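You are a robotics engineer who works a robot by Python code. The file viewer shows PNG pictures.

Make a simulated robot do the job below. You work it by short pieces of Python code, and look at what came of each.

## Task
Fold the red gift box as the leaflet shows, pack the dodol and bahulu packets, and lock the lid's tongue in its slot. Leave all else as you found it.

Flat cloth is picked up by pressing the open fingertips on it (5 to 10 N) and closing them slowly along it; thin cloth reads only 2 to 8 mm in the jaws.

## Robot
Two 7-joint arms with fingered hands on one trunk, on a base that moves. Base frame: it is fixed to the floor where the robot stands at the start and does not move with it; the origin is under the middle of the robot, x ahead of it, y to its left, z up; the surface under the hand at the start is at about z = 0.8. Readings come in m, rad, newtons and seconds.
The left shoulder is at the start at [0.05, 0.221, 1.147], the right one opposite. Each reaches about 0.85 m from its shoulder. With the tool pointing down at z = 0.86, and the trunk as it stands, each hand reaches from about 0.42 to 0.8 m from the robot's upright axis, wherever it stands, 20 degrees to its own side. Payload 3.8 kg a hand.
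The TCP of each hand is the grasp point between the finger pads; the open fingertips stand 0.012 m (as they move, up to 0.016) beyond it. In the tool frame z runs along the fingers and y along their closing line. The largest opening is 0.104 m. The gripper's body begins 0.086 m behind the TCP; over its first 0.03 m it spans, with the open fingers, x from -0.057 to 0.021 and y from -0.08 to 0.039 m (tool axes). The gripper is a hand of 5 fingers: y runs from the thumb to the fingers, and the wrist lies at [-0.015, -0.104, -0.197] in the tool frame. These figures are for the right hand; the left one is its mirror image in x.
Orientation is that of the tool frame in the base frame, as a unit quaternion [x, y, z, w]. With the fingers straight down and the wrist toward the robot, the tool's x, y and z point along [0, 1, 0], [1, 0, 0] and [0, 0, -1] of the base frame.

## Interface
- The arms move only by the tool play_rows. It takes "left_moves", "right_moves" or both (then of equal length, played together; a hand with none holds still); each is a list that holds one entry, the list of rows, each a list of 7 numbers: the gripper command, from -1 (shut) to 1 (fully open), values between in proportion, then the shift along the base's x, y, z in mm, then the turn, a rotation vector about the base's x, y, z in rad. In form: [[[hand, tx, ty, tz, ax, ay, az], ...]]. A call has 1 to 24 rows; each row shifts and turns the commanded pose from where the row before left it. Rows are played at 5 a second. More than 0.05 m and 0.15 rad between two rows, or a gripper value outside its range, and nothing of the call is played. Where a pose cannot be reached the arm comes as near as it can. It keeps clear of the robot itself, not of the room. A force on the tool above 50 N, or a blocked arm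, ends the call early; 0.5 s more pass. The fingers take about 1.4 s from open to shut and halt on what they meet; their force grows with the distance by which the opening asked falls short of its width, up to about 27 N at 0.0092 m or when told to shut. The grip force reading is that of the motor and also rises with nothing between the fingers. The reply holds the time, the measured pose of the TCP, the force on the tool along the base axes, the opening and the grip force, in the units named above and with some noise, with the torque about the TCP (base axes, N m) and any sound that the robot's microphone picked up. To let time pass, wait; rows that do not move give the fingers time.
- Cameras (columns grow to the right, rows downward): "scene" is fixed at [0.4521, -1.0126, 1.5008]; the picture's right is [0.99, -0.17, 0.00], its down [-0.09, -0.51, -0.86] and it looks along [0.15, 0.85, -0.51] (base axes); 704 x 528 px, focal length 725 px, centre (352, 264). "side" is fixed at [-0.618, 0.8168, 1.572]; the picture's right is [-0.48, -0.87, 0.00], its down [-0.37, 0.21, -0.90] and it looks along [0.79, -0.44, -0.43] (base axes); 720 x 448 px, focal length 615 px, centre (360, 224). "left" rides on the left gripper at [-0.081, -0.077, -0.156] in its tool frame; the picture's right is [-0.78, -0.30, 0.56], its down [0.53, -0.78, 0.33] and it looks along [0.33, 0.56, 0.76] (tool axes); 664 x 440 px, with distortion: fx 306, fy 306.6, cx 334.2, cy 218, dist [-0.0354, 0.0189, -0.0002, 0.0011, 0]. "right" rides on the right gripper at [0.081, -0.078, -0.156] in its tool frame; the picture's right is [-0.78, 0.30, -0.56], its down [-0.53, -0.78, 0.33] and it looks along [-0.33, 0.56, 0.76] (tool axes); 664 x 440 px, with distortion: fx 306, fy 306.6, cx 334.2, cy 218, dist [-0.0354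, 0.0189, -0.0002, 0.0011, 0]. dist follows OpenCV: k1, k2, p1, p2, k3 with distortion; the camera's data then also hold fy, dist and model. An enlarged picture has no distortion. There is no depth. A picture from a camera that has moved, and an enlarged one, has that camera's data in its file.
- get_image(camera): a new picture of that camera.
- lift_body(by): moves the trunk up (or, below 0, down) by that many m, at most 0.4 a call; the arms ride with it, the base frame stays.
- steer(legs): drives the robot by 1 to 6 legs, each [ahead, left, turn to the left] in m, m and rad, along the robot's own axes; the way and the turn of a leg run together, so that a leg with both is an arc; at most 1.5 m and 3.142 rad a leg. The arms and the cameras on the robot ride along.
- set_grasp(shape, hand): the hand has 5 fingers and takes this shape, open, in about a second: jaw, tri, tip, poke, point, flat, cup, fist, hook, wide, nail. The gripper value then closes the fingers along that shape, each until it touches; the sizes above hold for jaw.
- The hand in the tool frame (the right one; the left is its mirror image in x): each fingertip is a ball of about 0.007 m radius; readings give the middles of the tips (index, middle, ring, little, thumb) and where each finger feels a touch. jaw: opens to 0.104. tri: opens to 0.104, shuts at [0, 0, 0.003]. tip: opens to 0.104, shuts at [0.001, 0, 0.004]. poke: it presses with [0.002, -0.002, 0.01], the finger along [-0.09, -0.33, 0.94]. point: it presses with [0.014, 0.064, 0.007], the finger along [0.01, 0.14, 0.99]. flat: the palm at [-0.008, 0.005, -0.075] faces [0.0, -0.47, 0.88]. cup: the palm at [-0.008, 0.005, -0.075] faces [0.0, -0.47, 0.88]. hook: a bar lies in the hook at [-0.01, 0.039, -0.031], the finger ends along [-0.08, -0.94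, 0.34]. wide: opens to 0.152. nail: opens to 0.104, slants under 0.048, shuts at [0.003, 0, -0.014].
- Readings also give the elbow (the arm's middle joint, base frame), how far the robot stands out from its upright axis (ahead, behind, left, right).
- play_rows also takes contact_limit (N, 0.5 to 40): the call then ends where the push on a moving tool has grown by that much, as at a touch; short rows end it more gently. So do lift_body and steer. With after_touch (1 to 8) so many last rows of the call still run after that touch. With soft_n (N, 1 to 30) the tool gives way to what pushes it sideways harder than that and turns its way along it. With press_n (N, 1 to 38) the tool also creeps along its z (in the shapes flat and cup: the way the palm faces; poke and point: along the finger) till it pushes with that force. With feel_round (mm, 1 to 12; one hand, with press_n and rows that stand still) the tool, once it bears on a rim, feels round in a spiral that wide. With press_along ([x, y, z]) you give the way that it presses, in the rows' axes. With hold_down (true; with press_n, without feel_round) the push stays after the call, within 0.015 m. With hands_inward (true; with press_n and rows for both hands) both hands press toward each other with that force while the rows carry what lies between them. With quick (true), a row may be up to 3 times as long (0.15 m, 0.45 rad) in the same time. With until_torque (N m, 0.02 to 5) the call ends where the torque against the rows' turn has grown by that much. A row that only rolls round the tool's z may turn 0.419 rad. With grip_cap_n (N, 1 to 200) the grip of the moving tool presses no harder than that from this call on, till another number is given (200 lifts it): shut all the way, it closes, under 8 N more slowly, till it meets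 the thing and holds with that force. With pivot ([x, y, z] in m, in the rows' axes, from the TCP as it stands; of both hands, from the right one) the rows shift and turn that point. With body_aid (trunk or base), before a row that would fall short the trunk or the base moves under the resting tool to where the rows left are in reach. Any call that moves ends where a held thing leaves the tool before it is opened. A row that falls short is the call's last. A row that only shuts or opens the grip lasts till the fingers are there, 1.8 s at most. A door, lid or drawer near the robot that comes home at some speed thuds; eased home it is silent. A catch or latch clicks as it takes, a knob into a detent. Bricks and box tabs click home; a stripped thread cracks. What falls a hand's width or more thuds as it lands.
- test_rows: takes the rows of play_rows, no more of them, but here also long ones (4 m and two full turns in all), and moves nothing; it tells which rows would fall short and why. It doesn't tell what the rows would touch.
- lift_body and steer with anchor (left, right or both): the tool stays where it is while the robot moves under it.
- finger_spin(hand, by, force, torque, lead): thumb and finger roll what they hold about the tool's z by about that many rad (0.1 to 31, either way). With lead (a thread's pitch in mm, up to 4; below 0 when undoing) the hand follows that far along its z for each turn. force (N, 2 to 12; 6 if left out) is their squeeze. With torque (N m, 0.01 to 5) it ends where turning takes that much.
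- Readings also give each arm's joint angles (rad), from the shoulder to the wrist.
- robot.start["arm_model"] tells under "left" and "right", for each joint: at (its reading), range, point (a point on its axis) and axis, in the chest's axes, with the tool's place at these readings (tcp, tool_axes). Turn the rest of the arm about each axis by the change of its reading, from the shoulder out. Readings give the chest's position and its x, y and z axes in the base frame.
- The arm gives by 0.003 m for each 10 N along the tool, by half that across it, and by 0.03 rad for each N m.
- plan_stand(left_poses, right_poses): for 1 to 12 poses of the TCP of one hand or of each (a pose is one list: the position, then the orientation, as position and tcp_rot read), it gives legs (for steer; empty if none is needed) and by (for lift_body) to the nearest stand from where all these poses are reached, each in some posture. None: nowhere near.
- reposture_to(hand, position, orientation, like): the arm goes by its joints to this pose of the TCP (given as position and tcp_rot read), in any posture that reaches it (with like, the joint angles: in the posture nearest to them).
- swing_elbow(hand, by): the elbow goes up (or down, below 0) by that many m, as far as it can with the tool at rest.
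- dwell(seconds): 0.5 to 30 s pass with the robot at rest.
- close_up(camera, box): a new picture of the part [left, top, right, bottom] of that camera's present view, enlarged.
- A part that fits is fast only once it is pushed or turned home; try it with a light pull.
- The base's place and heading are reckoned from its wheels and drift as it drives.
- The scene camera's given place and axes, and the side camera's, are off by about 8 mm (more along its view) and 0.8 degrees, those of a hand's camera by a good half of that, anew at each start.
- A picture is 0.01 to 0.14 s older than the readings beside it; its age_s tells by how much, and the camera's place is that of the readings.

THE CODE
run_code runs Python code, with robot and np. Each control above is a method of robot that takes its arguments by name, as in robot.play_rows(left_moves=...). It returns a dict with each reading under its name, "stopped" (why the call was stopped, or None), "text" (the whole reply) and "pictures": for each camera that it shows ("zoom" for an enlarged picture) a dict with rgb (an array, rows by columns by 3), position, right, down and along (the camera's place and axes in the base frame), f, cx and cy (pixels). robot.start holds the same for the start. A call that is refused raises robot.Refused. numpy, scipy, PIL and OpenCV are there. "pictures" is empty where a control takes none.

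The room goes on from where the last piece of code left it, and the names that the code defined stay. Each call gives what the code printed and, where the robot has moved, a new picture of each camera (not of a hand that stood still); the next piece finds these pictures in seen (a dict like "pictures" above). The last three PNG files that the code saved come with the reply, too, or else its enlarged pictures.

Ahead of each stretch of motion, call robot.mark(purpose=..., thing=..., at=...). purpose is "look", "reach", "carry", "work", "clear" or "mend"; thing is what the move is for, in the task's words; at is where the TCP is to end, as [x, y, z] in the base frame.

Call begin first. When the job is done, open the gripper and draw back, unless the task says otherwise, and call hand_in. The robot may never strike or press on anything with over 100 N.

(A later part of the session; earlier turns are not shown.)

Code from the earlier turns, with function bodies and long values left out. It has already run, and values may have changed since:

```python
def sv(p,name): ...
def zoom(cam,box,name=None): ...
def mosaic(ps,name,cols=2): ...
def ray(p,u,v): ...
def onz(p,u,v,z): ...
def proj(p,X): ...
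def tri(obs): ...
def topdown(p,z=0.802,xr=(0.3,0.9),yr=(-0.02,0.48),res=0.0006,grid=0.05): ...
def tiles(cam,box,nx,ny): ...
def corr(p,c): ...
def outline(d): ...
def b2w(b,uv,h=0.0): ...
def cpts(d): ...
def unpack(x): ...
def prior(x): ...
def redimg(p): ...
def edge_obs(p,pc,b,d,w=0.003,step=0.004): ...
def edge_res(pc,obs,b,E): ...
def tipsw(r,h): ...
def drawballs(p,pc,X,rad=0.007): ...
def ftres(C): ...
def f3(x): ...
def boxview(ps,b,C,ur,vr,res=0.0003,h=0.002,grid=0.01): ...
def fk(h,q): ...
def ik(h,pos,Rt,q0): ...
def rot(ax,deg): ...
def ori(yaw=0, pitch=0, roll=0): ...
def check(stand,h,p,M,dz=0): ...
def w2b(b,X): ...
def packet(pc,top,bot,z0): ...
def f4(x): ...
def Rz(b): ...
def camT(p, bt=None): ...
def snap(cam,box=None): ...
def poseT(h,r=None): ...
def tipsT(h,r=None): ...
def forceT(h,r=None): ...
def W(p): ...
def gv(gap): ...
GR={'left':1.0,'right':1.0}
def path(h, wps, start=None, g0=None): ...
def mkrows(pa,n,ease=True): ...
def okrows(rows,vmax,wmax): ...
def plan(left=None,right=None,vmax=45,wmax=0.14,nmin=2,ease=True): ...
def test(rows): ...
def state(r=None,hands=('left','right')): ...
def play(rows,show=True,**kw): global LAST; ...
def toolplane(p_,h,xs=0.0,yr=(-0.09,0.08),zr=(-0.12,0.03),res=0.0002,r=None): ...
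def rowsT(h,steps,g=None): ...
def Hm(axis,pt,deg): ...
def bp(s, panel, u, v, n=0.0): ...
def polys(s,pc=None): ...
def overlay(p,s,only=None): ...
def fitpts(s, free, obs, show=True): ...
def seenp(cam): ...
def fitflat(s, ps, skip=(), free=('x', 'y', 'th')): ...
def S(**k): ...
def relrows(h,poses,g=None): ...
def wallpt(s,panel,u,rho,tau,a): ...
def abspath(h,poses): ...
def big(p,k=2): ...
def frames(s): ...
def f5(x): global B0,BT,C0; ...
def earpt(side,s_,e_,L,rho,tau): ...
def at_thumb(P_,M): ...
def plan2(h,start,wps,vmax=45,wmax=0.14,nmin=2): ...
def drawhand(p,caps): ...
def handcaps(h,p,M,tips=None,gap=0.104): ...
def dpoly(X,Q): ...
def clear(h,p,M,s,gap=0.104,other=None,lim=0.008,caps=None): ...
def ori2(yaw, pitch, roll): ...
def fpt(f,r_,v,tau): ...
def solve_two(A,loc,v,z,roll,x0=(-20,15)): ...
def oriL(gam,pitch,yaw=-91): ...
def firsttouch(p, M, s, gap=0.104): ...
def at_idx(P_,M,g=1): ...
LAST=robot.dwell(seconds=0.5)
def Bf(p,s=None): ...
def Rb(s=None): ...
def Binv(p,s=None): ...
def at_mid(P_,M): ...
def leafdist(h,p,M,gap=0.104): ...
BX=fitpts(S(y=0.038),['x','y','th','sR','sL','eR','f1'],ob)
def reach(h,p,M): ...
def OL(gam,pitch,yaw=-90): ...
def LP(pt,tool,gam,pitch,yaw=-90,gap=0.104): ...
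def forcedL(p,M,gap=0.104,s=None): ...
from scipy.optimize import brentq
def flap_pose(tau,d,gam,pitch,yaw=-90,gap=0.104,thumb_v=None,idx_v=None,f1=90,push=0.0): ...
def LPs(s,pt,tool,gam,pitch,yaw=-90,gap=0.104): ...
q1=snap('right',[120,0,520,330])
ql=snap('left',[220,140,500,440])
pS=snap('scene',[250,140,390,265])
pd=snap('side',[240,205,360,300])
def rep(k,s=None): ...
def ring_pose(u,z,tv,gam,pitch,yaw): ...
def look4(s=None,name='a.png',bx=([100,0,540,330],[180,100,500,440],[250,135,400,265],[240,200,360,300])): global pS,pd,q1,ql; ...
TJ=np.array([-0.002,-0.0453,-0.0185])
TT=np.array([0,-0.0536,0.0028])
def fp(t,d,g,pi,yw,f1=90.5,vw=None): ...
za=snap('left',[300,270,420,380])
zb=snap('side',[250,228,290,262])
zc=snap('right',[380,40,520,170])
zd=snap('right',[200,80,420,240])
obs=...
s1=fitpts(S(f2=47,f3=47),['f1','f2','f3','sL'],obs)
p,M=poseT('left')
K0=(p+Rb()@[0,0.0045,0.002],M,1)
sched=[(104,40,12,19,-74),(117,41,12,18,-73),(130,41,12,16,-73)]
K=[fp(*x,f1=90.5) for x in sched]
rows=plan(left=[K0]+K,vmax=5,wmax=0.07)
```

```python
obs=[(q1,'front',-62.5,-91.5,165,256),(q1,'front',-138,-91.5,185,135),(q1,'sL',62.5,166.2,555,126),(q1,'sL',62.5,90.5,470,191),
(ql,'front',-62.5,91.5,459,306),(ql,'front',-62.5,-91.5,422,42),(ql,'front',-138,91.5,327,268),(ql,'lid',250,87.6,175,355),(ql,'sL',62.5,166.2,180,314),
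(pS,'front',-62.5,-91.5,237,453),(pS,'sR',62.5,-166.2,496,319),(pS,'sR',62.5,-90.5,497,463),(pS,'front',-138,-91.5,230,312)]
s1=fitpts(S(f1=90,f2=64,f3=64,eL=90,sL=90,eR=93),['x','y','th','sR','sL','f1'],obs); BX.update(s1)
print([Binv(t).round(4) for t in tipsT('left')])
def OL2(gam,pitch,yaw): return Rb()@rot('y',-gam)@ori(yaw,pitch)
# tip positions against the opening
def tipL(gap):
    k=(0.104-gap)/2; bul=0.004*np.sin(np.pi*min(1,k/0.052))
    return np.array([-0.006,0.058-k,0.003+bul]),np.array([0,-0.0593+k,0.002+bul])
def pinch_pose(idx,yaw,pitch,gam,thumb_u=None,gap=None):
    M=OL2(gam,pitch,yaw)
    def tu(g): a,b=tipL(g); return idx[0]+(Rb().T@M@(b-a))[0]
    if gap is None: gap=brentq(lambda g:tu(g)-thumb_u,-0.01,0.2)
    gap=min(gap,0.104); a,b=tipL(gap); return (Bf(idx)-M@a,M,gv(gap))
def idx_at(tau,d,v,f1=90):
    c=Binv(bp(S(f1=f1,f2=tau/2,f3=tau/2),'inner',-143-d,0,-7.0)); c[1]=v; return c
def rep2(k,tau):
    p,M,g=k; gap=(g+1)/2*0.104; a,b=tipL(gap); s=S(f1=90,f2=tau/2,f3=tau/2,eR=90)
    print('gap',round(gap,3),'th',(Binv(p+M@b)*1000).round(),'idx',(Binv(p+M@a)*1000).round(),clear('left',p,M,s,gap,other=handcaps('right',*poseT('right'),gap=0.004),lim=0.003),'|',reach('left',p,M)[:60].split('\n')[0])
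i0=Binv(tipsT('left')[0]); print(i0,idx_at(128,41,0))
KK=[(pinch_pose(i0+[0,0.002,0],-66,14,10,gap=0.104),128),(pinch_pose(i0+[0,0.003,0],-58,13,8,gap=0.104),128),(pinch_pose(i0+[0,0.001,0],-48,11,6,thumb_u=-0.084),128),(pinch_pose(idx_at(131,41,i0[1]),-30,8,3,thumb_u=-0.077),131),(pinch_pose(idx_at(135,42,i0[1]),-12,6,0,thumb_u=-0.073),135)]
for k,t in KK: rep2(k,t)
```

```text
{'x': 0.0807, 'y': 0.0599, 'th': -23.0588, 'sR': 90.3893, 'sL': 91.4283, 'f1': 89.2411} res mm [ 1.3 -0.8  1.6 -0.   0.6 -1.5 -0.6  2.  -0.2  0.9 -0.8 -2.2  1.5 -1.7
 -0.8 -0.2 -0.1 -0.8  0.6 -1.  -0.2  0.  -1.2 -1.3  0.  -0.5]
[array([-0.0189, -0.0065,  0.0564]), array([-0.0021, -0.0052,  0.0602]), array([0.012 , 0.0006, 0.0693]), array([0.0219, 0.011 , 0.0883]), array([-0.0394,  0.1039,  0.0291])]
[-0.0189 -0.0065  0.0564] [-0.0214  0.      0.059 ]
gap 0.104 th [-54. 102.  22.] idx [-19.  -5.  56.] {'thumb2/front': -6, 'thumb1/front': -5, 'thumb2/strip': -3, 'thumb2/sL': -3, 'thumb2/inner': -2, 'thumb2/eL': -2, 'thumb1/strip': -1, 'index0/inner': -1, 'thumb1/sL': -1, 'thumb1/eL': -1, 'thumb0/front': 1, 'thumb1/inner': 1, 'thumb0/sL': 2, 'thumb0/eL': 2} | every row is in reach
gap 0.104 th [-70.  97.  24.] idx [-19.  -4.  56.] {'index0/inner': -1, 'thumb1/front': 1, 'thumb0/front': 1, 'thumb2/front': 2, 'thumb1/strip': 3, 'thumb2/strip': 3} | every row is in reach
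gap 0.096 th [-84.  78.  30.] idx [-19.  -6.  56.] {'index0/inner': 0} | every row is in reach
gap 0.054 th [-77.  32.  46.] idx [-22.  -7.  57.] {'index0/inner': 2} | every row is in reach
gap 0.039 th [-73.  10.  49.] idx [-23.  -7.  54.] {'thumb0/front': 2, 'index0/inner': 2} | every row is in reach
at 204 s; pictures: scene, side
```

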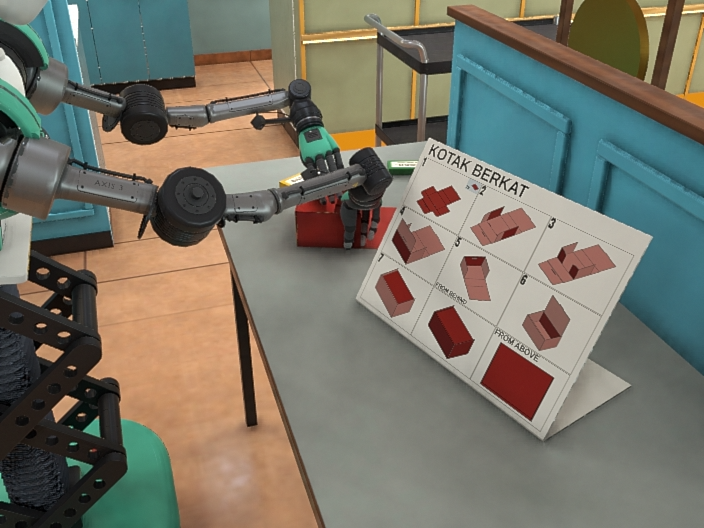

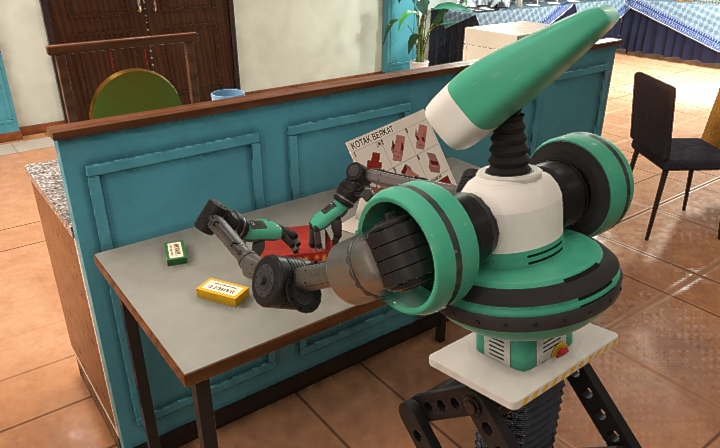

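```python
def quant(rows,h,step=0.0034):
    g=GR[h]; out=[]; last=rows[h][-1][0]; st=step/0.052
    for r in rows[h]:
        if abs(r[0]-g)>=st and (abs(r[0]-last)>=st or r[0]==last): g=r[0]
        out.append([g]+r[1:])
    rows=dict(rows); rows[h]=out; return rows
KK=[(pinch_pose(i0+[0,0.005,0],-67,16,11,gap=0.104),128),(pinch_pose(i0+[0,0.006,0],-59,14,9,gap=0.104),128),(pinch_pose(i0+[0,0.005,0],-50,12,6,gap=0.104),128),(pinch_pose(i0+[-0.001,0.005,-0.001],-42,10,5,thumb_u=-0.081),129),(pinch_pose(i0+[-0.003,0.005,-0.002],-28,8,3,thumb_u=-0.076),131),(pinch_pose(i0+[-0.005,0.005,-0.004],-10,6,0,thumb_u=-0.073),135)]
for k,t in KK: rep2(k,t)
rows=quant(plan(left=[k for k,t in KK],vmax=12,wmax=0.085),'left'); print([round((r[0]+1)*52,1) for r in rows['left']])
robot.mark(purpose='work',thing='inner flap of the gift box',at=W(KK[-1][0][0]))
play(rows,contact_limit=5)
look4(S(f1=90,f2=67,f3=67,eL=90,sL=90))
print([Binv(t).round(4) for t in tipsT('left')])
```

```text
gap 0.104 th [-51. 105.  18.] idx [-19.  -2.  56.] {'thumb2/front': -3, 'index0/inner': -1, 'thumb1/front': 0, 'thumb2/strip': 0, 'thumb2/sL': 0, 'thumb2/eL': 0, 'thumb2/inner': 1, 'thumb1/sL': 2, 'thumb1/eL': 2} | every row is in reach
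gap 0.104 th [-68. 100.  21.] idx [-19.  -1.  56.] {'index0/inner': -1, 'thumb1/front': 1, 'thumb2/front': 1, 'thumb0/front': 2, 'thumb2/strip': 3} | every row is in reach
gap 0.104 th [-85.  90.  26.] idx [-19.  -2.  56.] {'index0/inner': -1} | every row is in reach
gap 0.078 th [-81.  63.  35.] idx [-20.  -2.  55.] {'index0/inner': 0} | every row is in reach
gap 0.052 th [-76.  34.  43.] idx [-22.  -2.  54.] {'index0/inner': 1} | every row is in reach
gap 0.038 th [-73.  13.  48.] idx [-24.  -2.  52.] {'index0/inner': 1, 'thumb0/front': 2, 'middle0/inner': 3} | every row is in reach
[104.0, 104.0, 104.0, 104.0, 104.0, 104.0, 94.6, 79.9, 70.7, 62.4, 54.2, 49.4, 45.8, 42.1, 42.1, 37.8]
t 210.8 stopped None
  left tcp [0.0417 0.088  0.0563] y [ 0.84 -0.54  0.1 ] z [ 0.08 -0.05 -1.  ] F [ 0.6  0.  -0.7] gap 0.0658 grip 5.0 q [0.681, 0.281, -0.407, 1.66, 0.565, -1.297, -0.094]
     index [0.084  0.0537 0.0573] thumb [0.0182 0.1028 0.0506]
  right tcp [ 0.0807 -0.0389  0.0114] y [ 0.28  0.96 -0.  ] z [-0.1   0.02 -0.99] F [-0.8 -1.4  6. ] gap 0.0045 grip 9.0 q [1.243, 0.145, -0.834, 0.661, 1.37, -1.265, -1.0]
     index [ 0.0771 -0.0313  0.0096] thumb [ 0.078  -0.0441  0.0098]
   ['left_touch: [-, [0.007, 0.0479, 0.0116], -, -, -]', 'right_still pressing with: 6', 'right_touch: [[0.0055, 0.0038, 0.0061], [-0.0107, 0.0, 0.0016], [-0.031, 0.0017, 0.0072], -, [0.0004, -0.0012, 0.0019]]', "left joints allow a turn about the tool's z of: [1.745, -2.269]"]
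[array([ 0.0055, -0.0044,  0.0573]), array([0.0006, 0.0133, 0.0566]), array([-0.0057,  0.0305,  0.059 ]), array([-0.008 ,  0.0473,  0.071 ]), array([-0.0743,  0.015 ,  0.0506])]
at 211 s; pictures: scene, left, side, a.png, b.png
```

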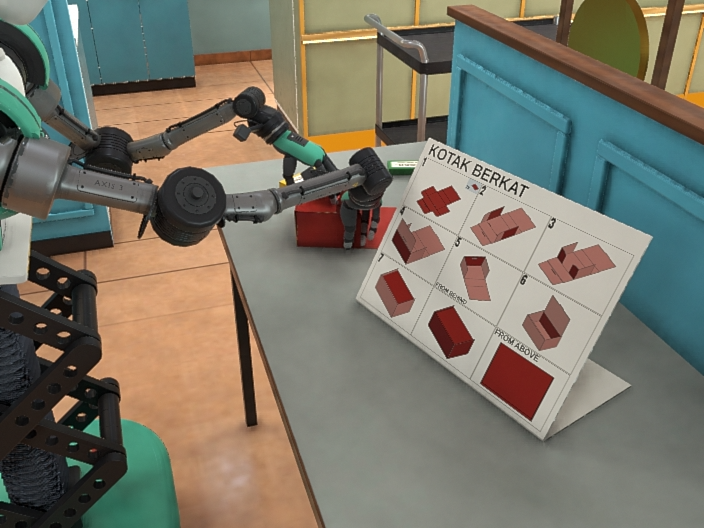

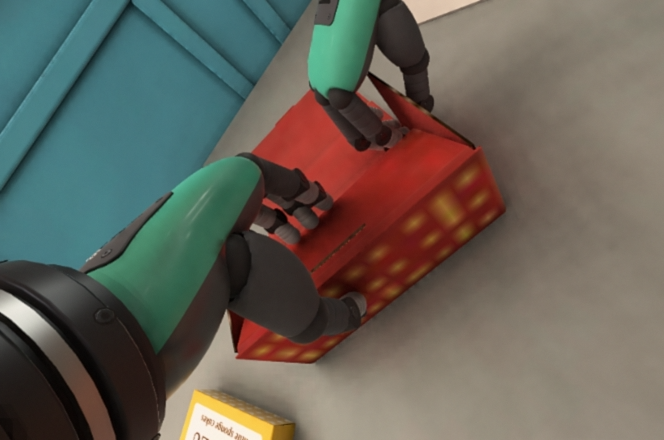

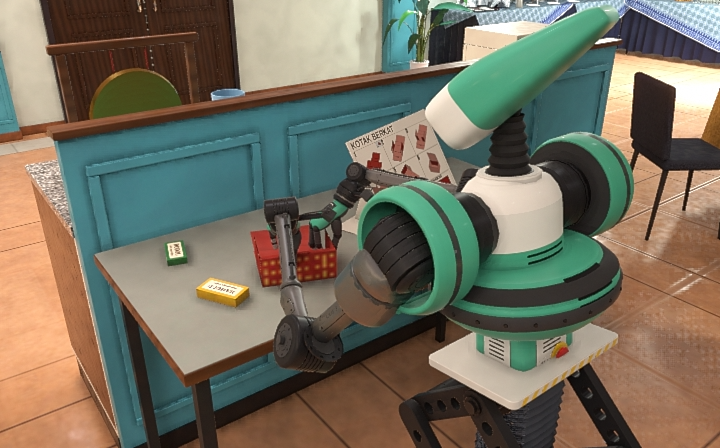

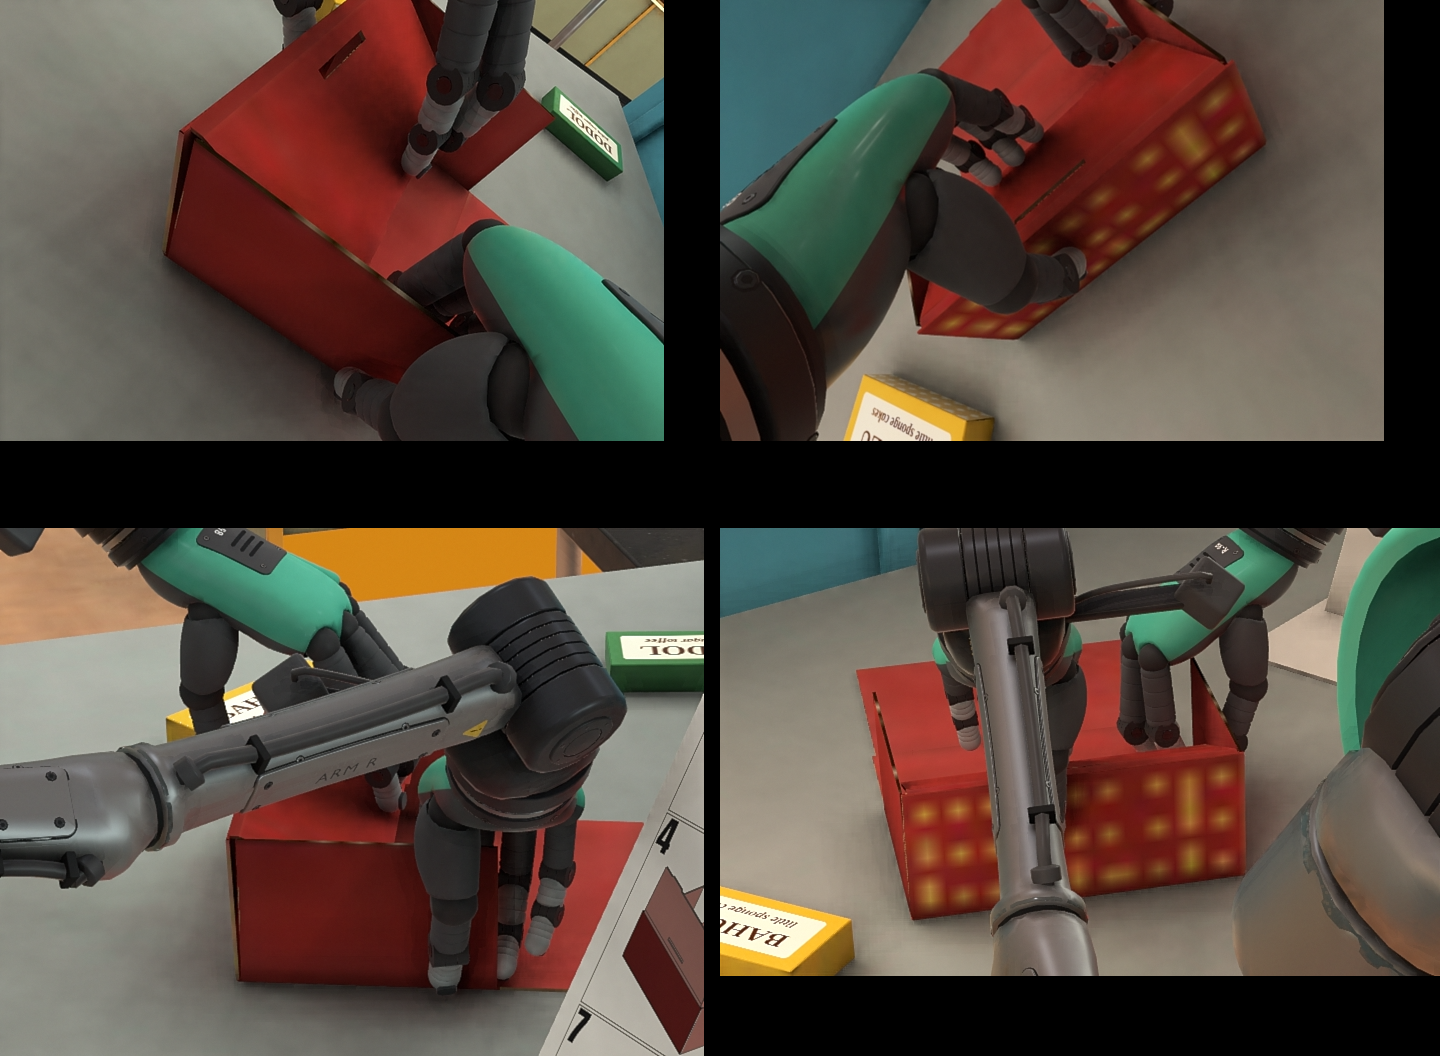

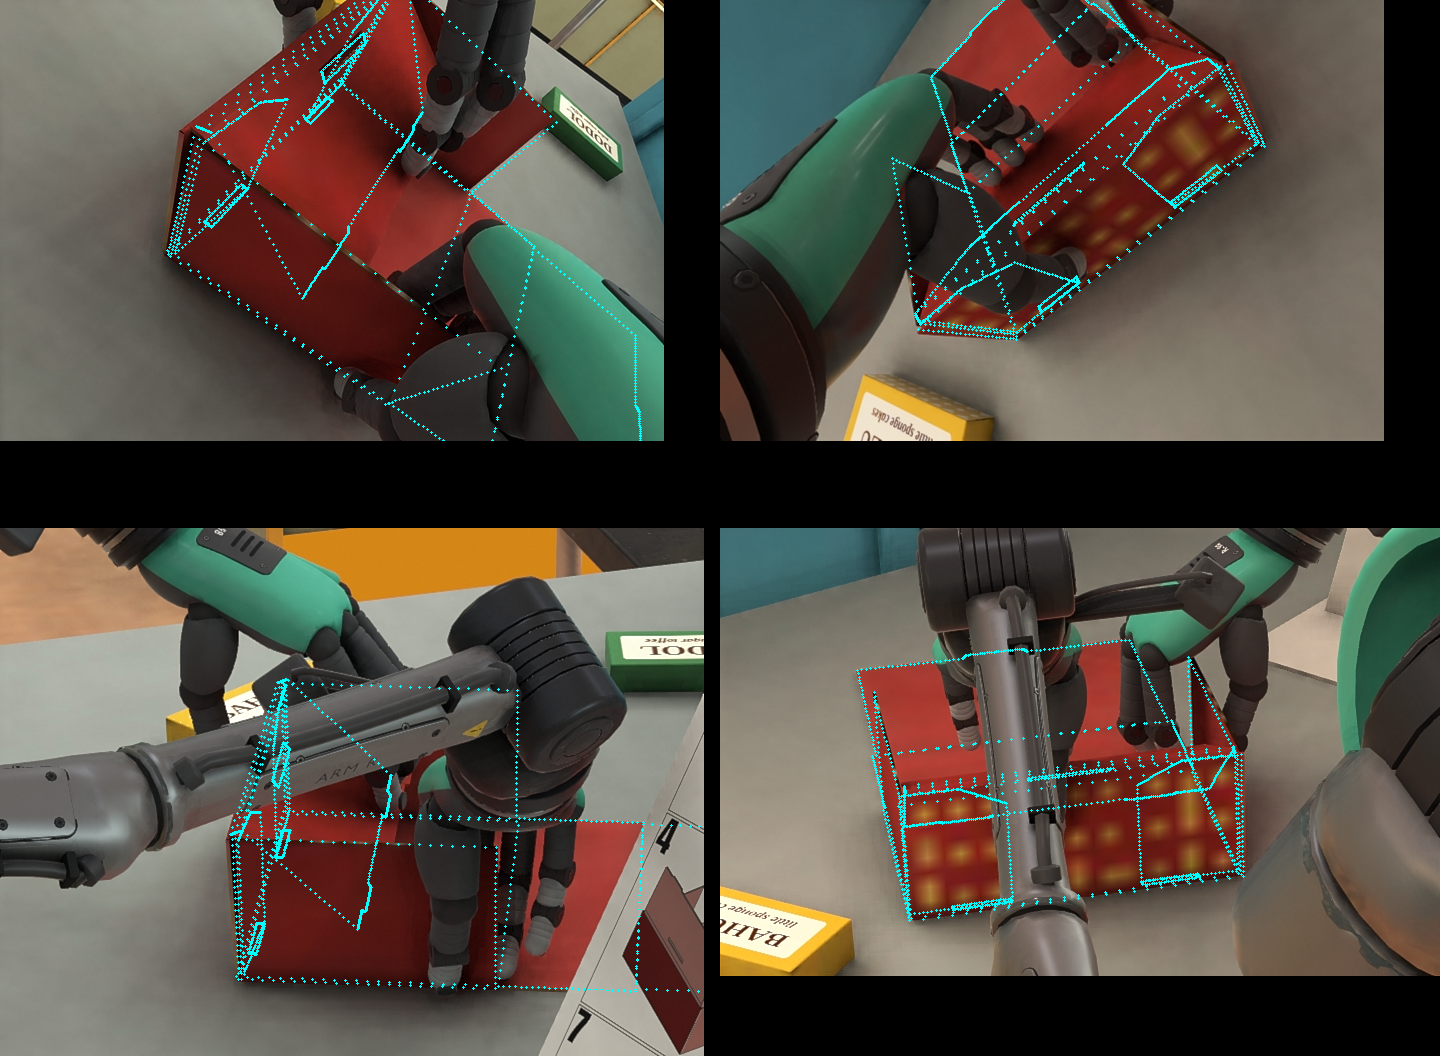

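```python
print(LAST['left_fingertips'])
p,M=poseT('left'); M2=OL2(0,4,-4); gap=0.031; a,b=tipL(gap)
p2=Bf([-0.0692,0.0125,0.049])-M2@b; print(Binv(p),Binv(p2),Binv(p2+M2@a))
rows=plan(left=[(p2,M2,gv(gap))],vmax=5,wmax=0.06)
for r in rows['left']: r[0]=gv(gap)
rows['left']+=[[gv(gap),0,0,0,0,0,0]]*3
robot.mark(purpose='work',thing='inner flap of the gift box',at=W(p2))
play(rows,grip_cap_n=10)
print([Binv(t).round(4) for t in tipsT('left')])
look4()
```

```text
[[-0.0059, 0.054, 0.0043], [0.0107, 0.0461, 0.0043], [0.0266, 0.0373, 0.001], [0.0428, 0.0334, -0.0114], [-0.0004, -0.0282, 0.0029]]
[-0.0469  0.0106  0.0563] [-0.0469  0.0109  0.0558] [-0.0255  0.0034  0.0511]
t 212.4 stopped None
  left tcp [0.0393 0.089  0.0559] y [ 0.89 -0.45  0.07] z [ 0.06 -0.03 -1.  ] F [-0.8  1.   1.4] gap 0.0584 grip 5.1 q [0.684, 0.26, -0.422, 1.672, 0.469, -1.337, 0.017]
     index [0.0778 0.0625 0.0537] thumb [0.019  0.1003 0.0515]
  right tcp [ 0.0808 -0.039   0.0114] y [ 0.29  0.96 -0.01] z [-0.1   0.02 -0.99] F [ 0.8 -1.1  5.9] gap 0.0045 grip 9.0 q [1.243, 0.143, -0.834, 0.661, 1.37, -1.265, -1.0]
     index [ 0.0772 -0.0313  0.0096] thumb [ 0.078  -0.0441  0.0098]
   ['left_mean force: [-0.76, 0.3, 1.16]', 'left_touch: [-, [0.0076, 0.0422, 0.012], -, -, [0.0001, -0.0175, 0.0024]]', 'right_mean force: [0.17, -0.98, 6.28]', 'right_still pressing with: 6', 'right_touch: [[0.0051, 0.0041, 0.0064], [-0.0101, 0.0001, 0.0017], [-0.0314, 0.0017, 0.0069], -, [-0.0001, -0.0011, 0.0026]]', "left joints allow a turn about the tool's z of: [1.745, -2.094]"]
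[array([-0.0037,  0.0013,  0.0537]), array([-0.0067,  0.0192,  0.0555]), array([-0.0047,  0.0346,  0.0583]), array([-0.0046,  0.0494,  0.0706]), array([-0.0726,  0.013 ,  0.0515])]
at 212 s; pictures: scene, left, side, a.png
```

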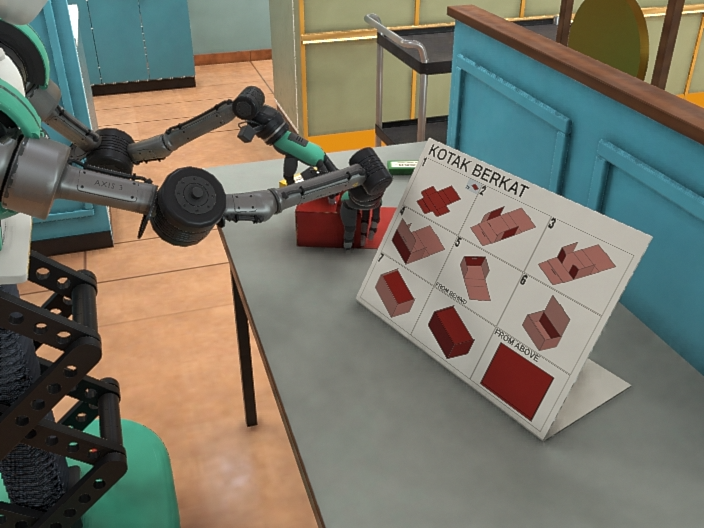

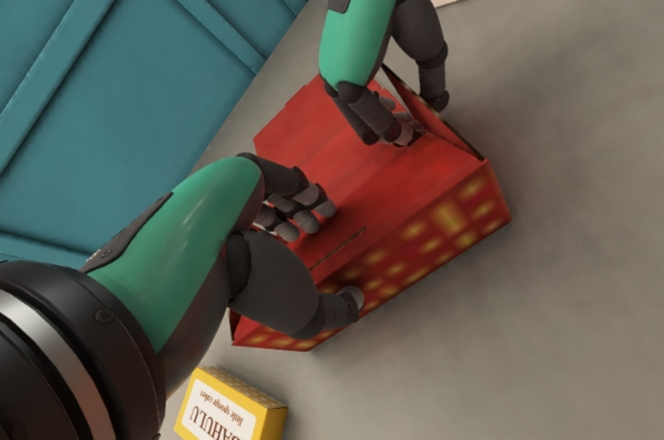

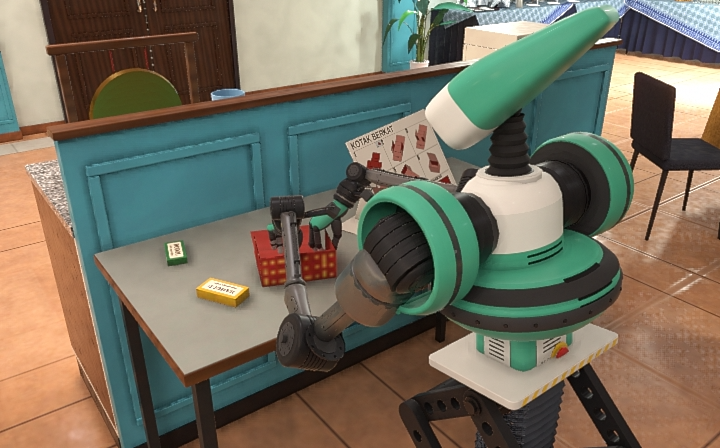

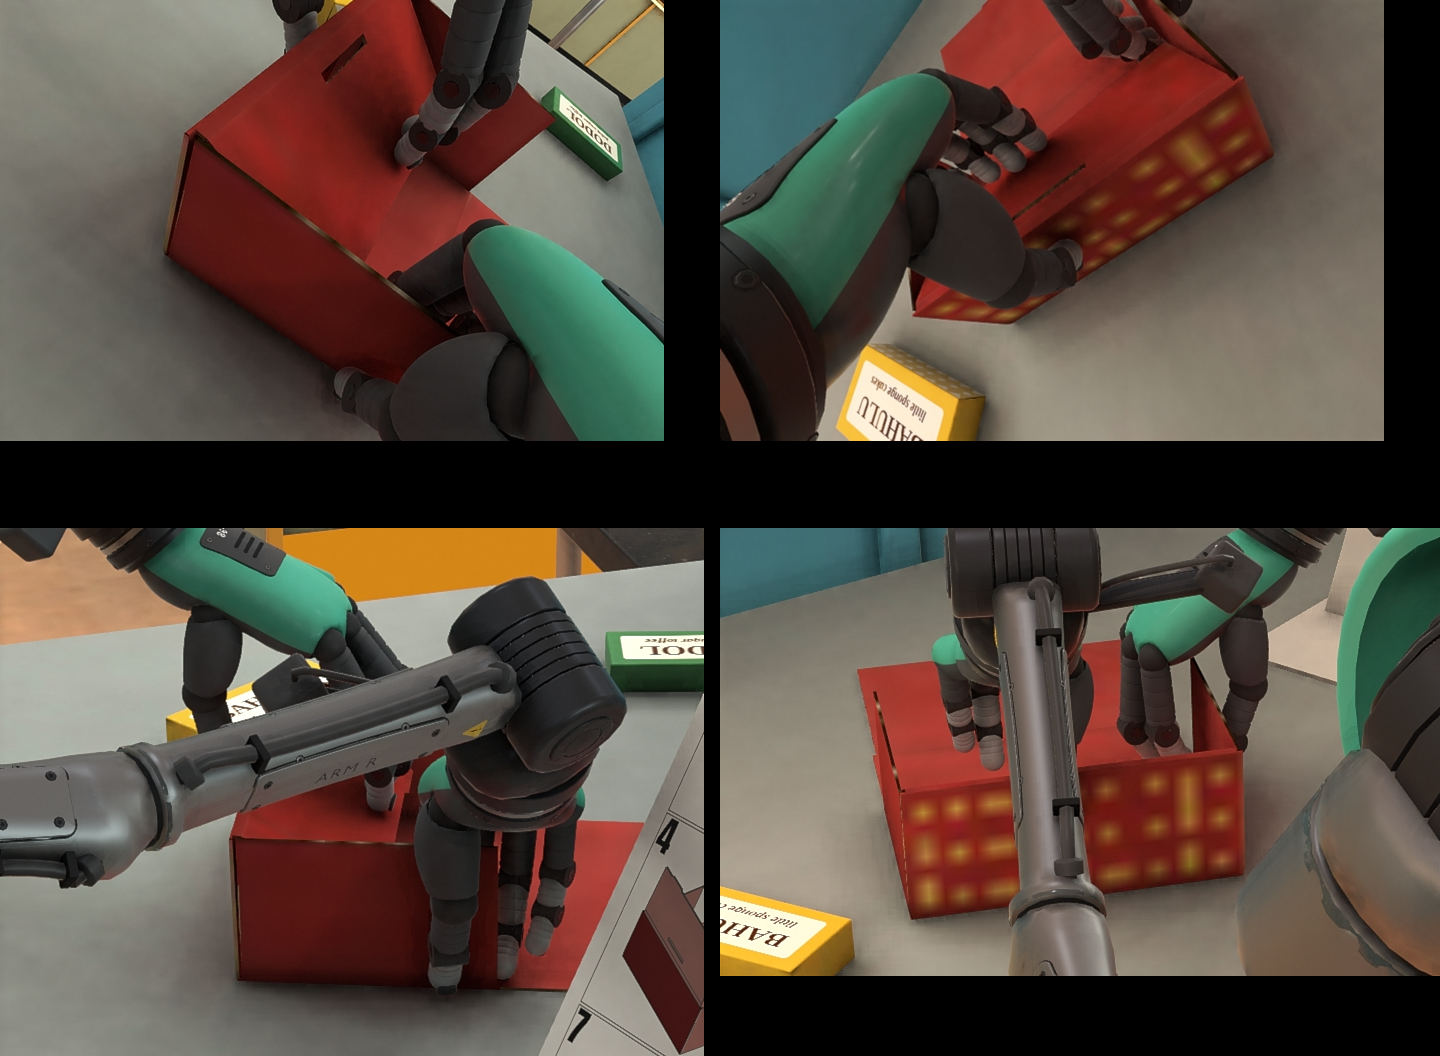

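```python
p,M=poseT('left'); M2=OL2(0,1,-1)
p2=Bf([-0.0478,0.011,0.035])
rows=plan(left=[(p2,M2,gv(0.031))],vmax=4,wmax=0.06); rows['left']+=[[gv(0.031),0,0,0,0,0,0]]
robot.mark(purpose='work',thing='inner flap of the gift box',at=W(p2))
play(rows,contact_limit=7)
print([Binv(t).round(4) for t in tipsT('left')])
look4()
```

```text
t 214.5 stopped None
  left tcp [0.0404 0.0882 0.0364] y [ 0.91 -0.41  0.02] z [ 0.02 -0.01 -1.  ] F [-3.6  3.2  4.1] gap 0.0476 grip 9.6 q [0.686, 0.241, -0.44, 1.621, 0.424, -1.344, 0.063]
     index [0.0714 0.0678 0.0322] thumb [0.0253 0.0965 0.0353]
  right tcp [ 0.081  -0.0392  0.0114] y [ 0.29  0.96 -0.01] z [-0.1   0.02 -0.99] F [ 2.6 -0.5  5. ] gap 0.0045 grip 9.0 q [1.244, 0.143, -0.834, 0.658, 1.37, -1.264, -1.0]
     index [ 0.0774 -0.0315  0.0096] thumb [ 0.0782 -0.0443  0.0098]
   ['left_touch: [-, [0.0109, 0.0302, 0.0076], -, -, [0.0006, -0.0101, 0.0024]]', 'right_still pressing with: 6', 'right_touch: [[0.005, 0.0044, 0.0049], [-0.0107, 0.0006, 0.0031], [-0.0312, 0.0027, 0.0077], -, [-0.0001, 0.0001, 0.0016]]', "left joints allow a turn about the tool's z of: [1.571, -2.269]"]
[array([-0.0117,  0.0037,  0.0322]), array([-0.013 ,  0.021 ,  0.0336]), array([-0.0079,  0.0352,  0.0359]), array([-0.0106,  0.0518,  0.0488]), array([-0.0653,  0.012 ,  0.0353])]
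at 215 s; pictures: scene, left, side, a.png
```

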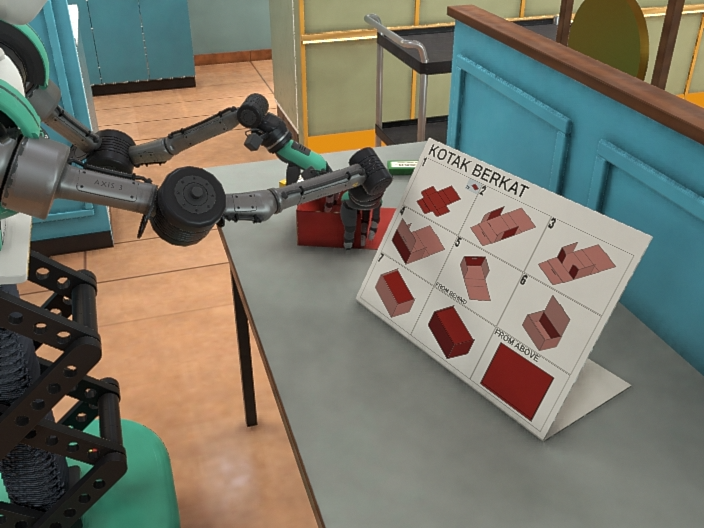

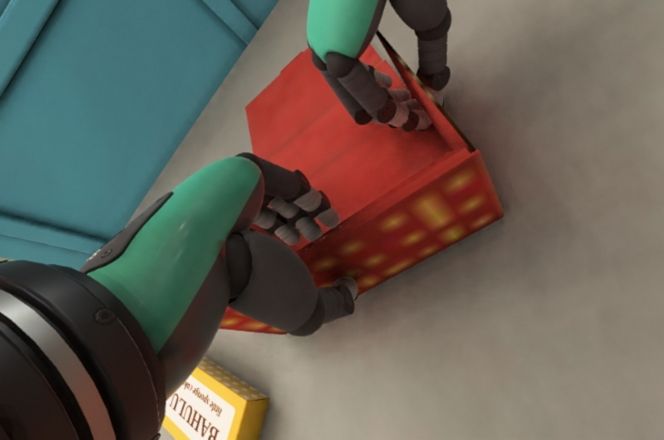

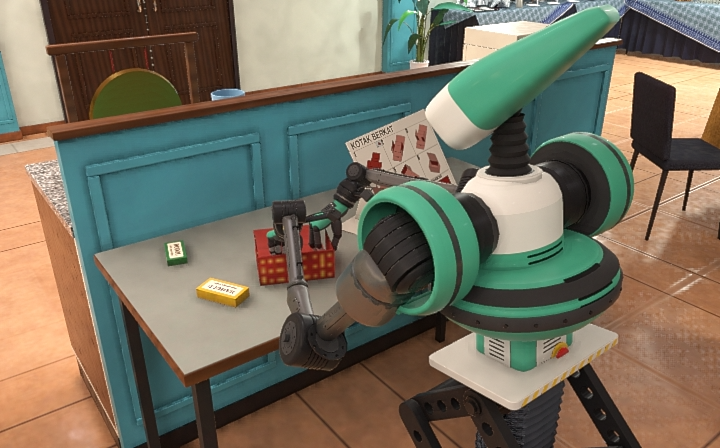

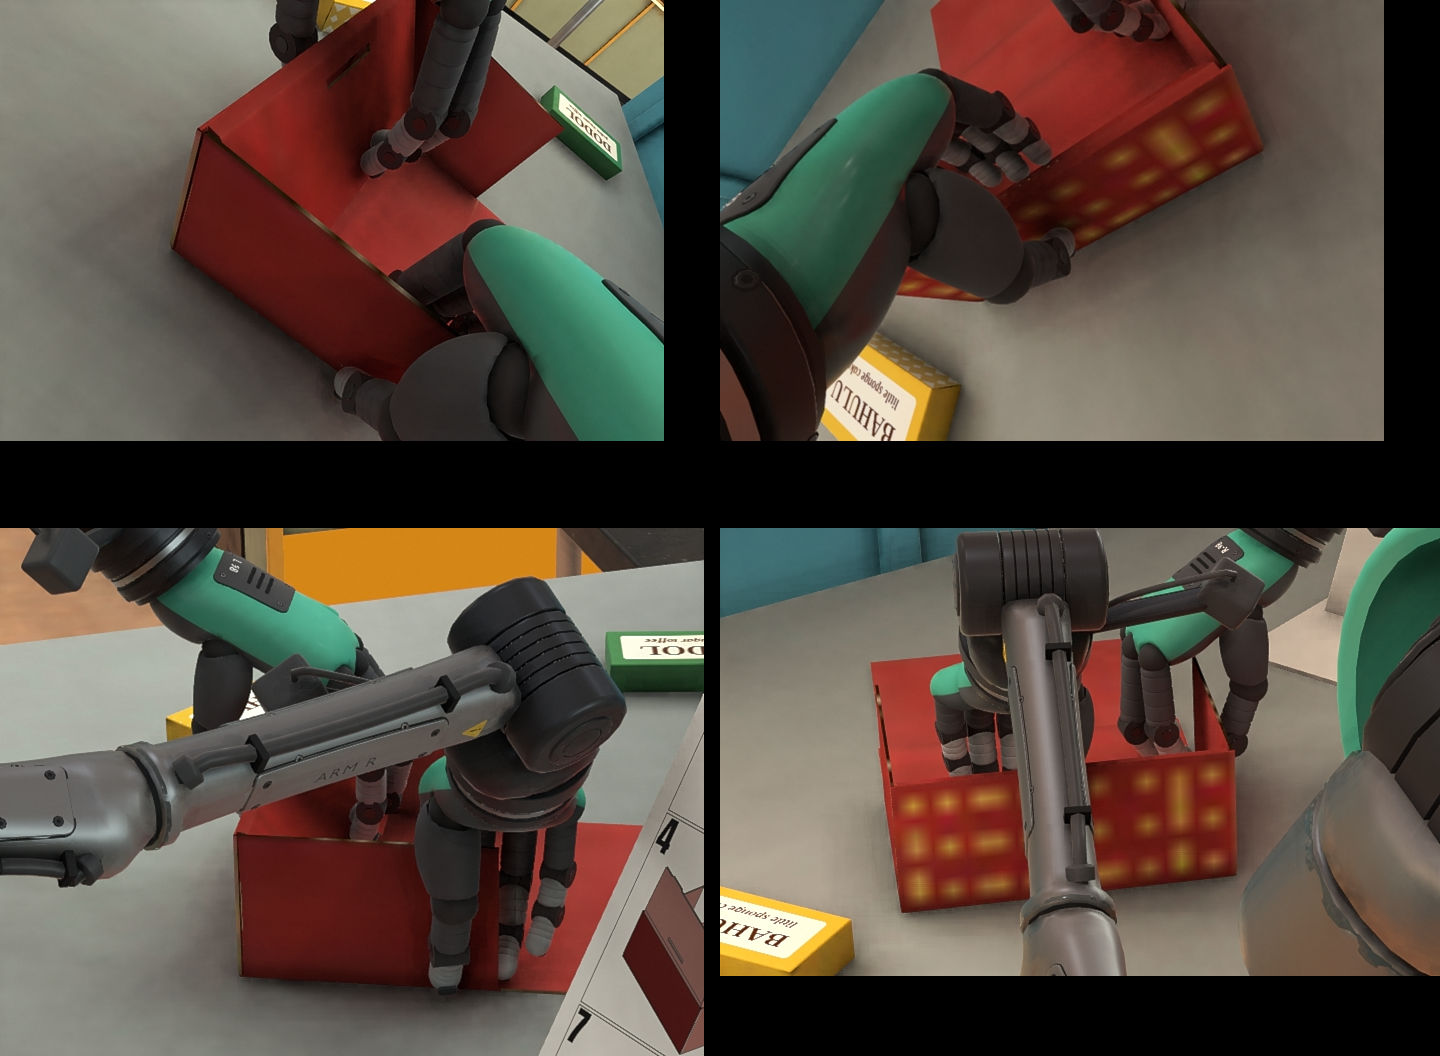

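```python
obs=[(q1,'front',-62.5,-91.5,171,249),(q1,'front',-138,-91.5,198,131),(q1,'sL',62.5,166.2,563,130),(q1,'sL',62.5,90.5,477,197),(ql,'front',-62.5,-91.5,543,148),(ql,'front',-138,-91.5,510,67),(pd,'front',-62.5,91.5,181,384),(pd,'front',-62.5,-91.5,516,346),(pS,'front',-62.5,-91.5,240,448),(pS,'sR',62.5,-90.5,498,464)]
s1=fitpts(S(f2=72,f3=72),['x','y','th','f1'],obs); BX.update(s1)
p,M=poseT('left'); print(Binv(p),[Binv(t).round(4) for t in tipsT('left')])
M2=OL2(0,0,1); p1=Bf([-0.058,Binv(p)[1],0.029]); p2=Bf([-0.0615,Binv(p)[1],0.0255])
rows=plan(left=[(p1,M2,-1),(p2,M2,-1)],vmax=3.2,wmax=0.06)
for r in rows['left']: r[0]=-1
rows['left']+=[[-1,0,0,0,0,0,0]]*3
robot.mark(purpose='work',thing='inner flap of the gift box',at=W(p2))
play(rows,grip_cap_n=12)
print([Binv(t).round(4) for t in tipsT('left')])
look4()
```

```text
{'x': 0.0848, 'y': 0.0591, 'th': -24.8391, 'f1': 89.5665} res mm [ 1.1  0.9  0.6  0.6 -0.1  0.4 -1.7  1.7 -0.4  0.9  0.   1.3  0.6  1.4
  0.7  0.9  0.8  0.1 -0.6 -1.2]
[-0.0524  0.0078  0.0364] [array([-0.0158,  0.0023,  0.0322]), array([-0.0177,  0.0196,  0.0336]), array([-0.013 ,  0.0339,  0.0359]), array([-0.0162,  0.0504,  0.0488]), array([-0.0696,  0.0089,  0.0353])]
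t 217.0 stopped None
  left tcp [0.0344 0.0912 0.0268] y [ 0.92 -0.4   0.01] z [ 0. -0. -1.] F [-3.1  3.3  5.6] gap 0.0292 grip 12.5 q [0.663, 0.248, -0.443, 1.632, 0.414, -1.347, 0.075]
     index [0.0562 0.0764 0.0245] thumb [0.028  0.0932 0.0266]
  right tcp [ 0.0793 -0.0396  0.0118] y [ 0.29  0.96 -0.01] z [-0.1   0.02 -0.99] F [ 2.5 -2.6  6.3] gap 0.0045 grip 8.8 q [1.243, 0.145, -0.834, 0.663, 1.368, -1.264, -0.998]
     index [ 0.0757 -0.032   0.01  ] thumb [ 0.0765 -0.0448  0.0102]
   ['left_mean force: [-4.23, 2.44, 5.2]', 'left_touch: [[-0.0047, 0.0201, 0.0056], [0.0109, 0.0215, 0.0043], -, -, [-0.001, -0.0019, 0.0012]]', 'right_mean force: [3.12, -1.77, 5.45]', 'right_still pressing with: 6', 'right_touch: [[0.0053, 0.0042, 0.0064], [-0.0109, 0.0006, 0.0034], [-0.0305, 0.0019, 0.008], -, [-0.0006, -0.0008, 0.0018]]', "left joints allow a turn about the tool's z of: [1.745, -2.269]"]
[array([-0.0331,  0.0037,  0.0245]), array([-0.034 ,  0.0201,  0.0234]), array([-0.0324,  0.0357,  0.0264]), array([-0.0321,  0.0507,  0.0388]), array([-0.0658,  0.0071,  0.0266])]
at 217 s; pictures: scene, left, side, a.png
```

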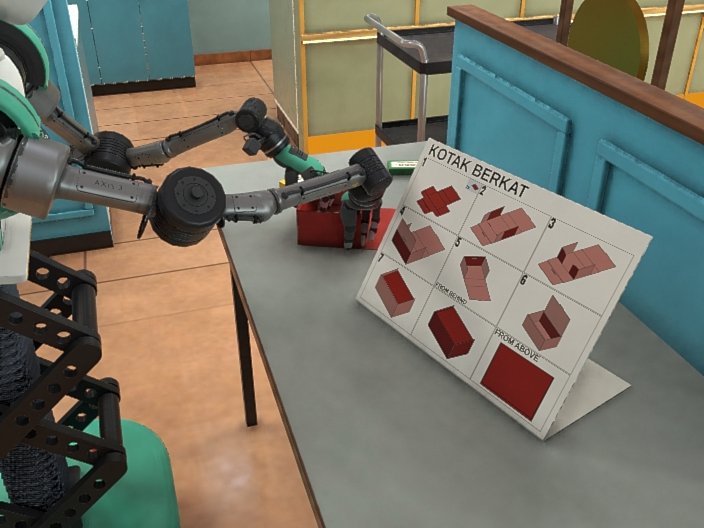

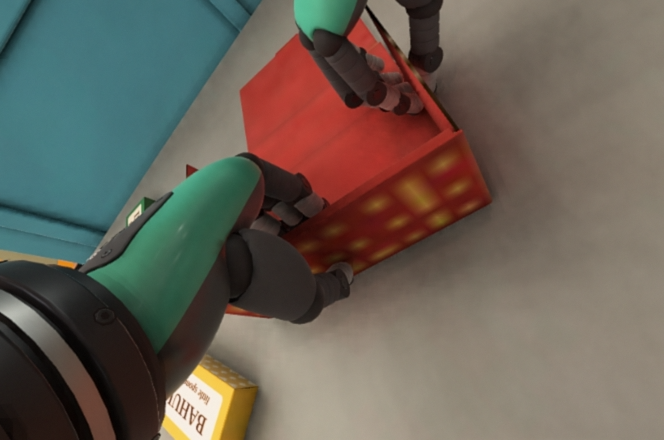

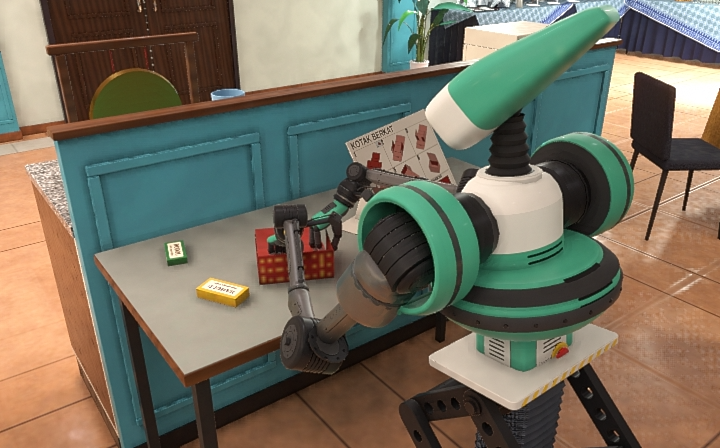

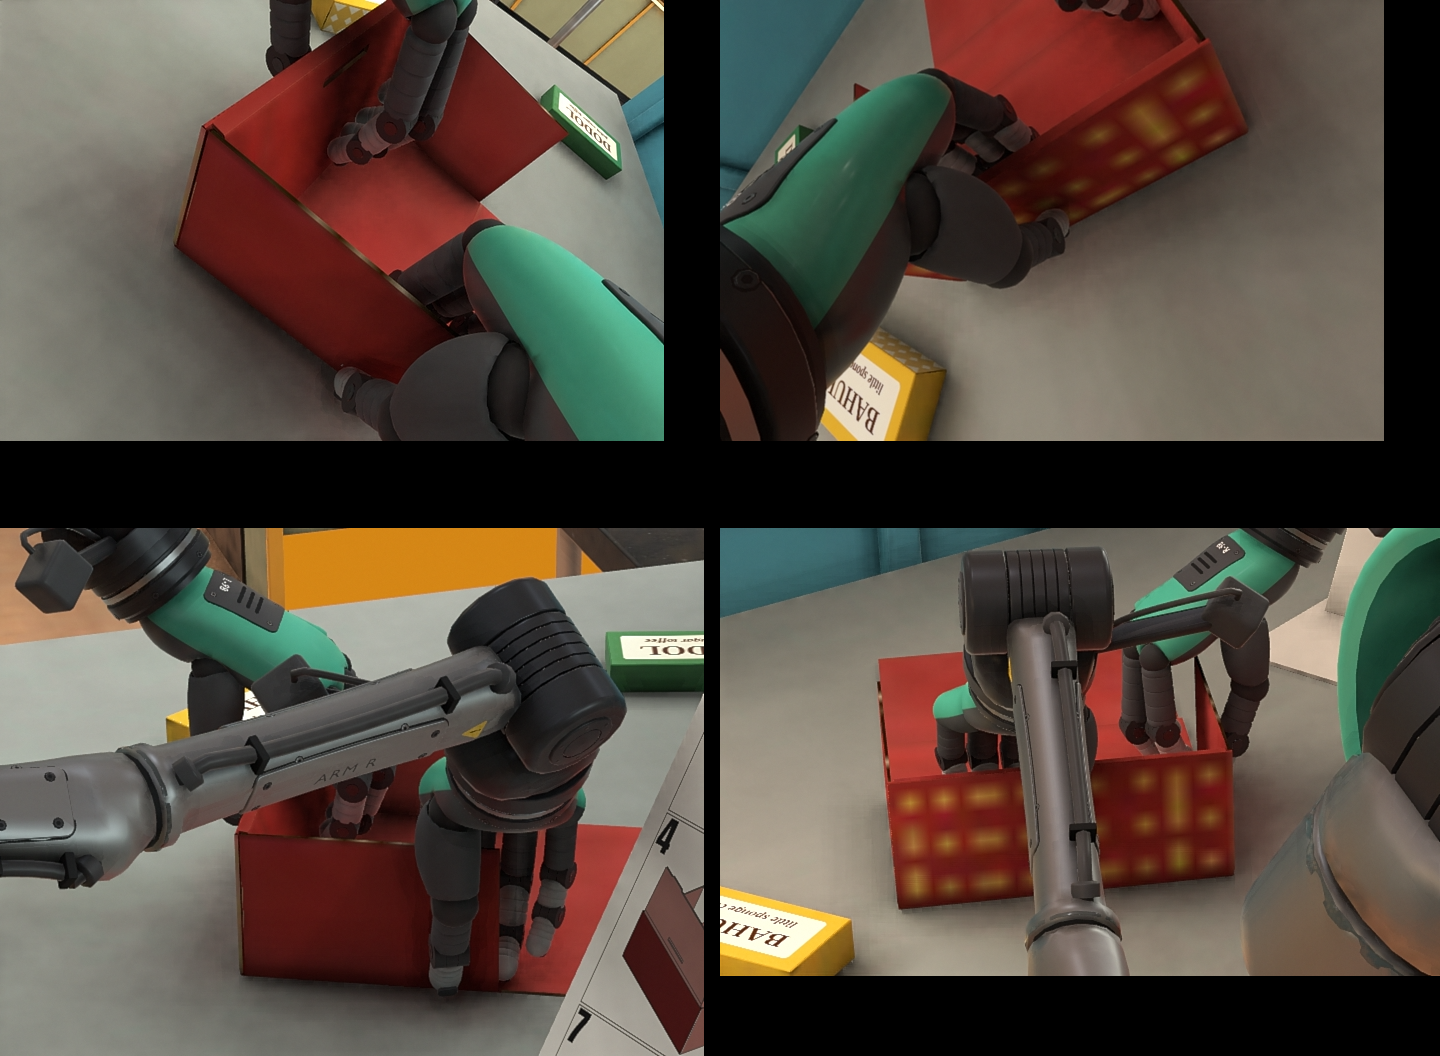

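```python
za=snap('right',[280,70,400,170]); zb=snap('right',[205,60,285,130]); zc=snap('left',[400,100,500,175]); zd=snap('side',[252,245,292,275])
mosaic([za,zb,zc,zd],'a.png')
obs=[(q1,'front',-62.5,-91.5,175,247),(q1,'front',-138,-91.5,202,126),(q1,'sL',62.5,166.2,567,132),(q1,'sL',62.5,90.5,480,201),(ql,'front',-62.5,-91.5,528,132),(ql,'front',-138,-91.5,491,40),(pd,'front',-62.5,91.5,177,380),(pd,'front',-62.5,-91.5,513,346),(pS,'front',-62.5,-91.5,241,446),(pS,'sR',62.5,-90.5,498,465)]
s1=fitpts(S(f2=81,f3=81),['x','y','th','f1'],obs); BX.update(s1)
mosaic([overlay(za,BX),overlay(zb,BX),overlay(zc,BX),overlay(zd,BX)],'b.png')
p,M=poseT('left'); print(Binv(p),[Binv(t).round(4) for t in tipsT('left')])
```

```text
{'x': 0.0875, 'y': 0.0584, 'th': -26.1403, 'f1': 90.0538} res mm [-0.1  0.1  0.5  0.7  0.2  1.  -1.4  0.7  0.4  0.4 -0.2  1.6  0.4  1.3
  0.2  0.7  1.3  0.2  0.  -1.2]
[-0.0621  0.0061  0.0268] [array([-0.036 ,  0.0024,  0.0245]), array([-0.0373,  0.0187,  0.0234]), array([-0.036 ,  0.0344,  0.0264]), array([-0.036 ,  0.0493,  0.0388]), array([-0.0688,  0.005 ,  0.0266])]
at 217 s; pictures: a.png, b.png
```

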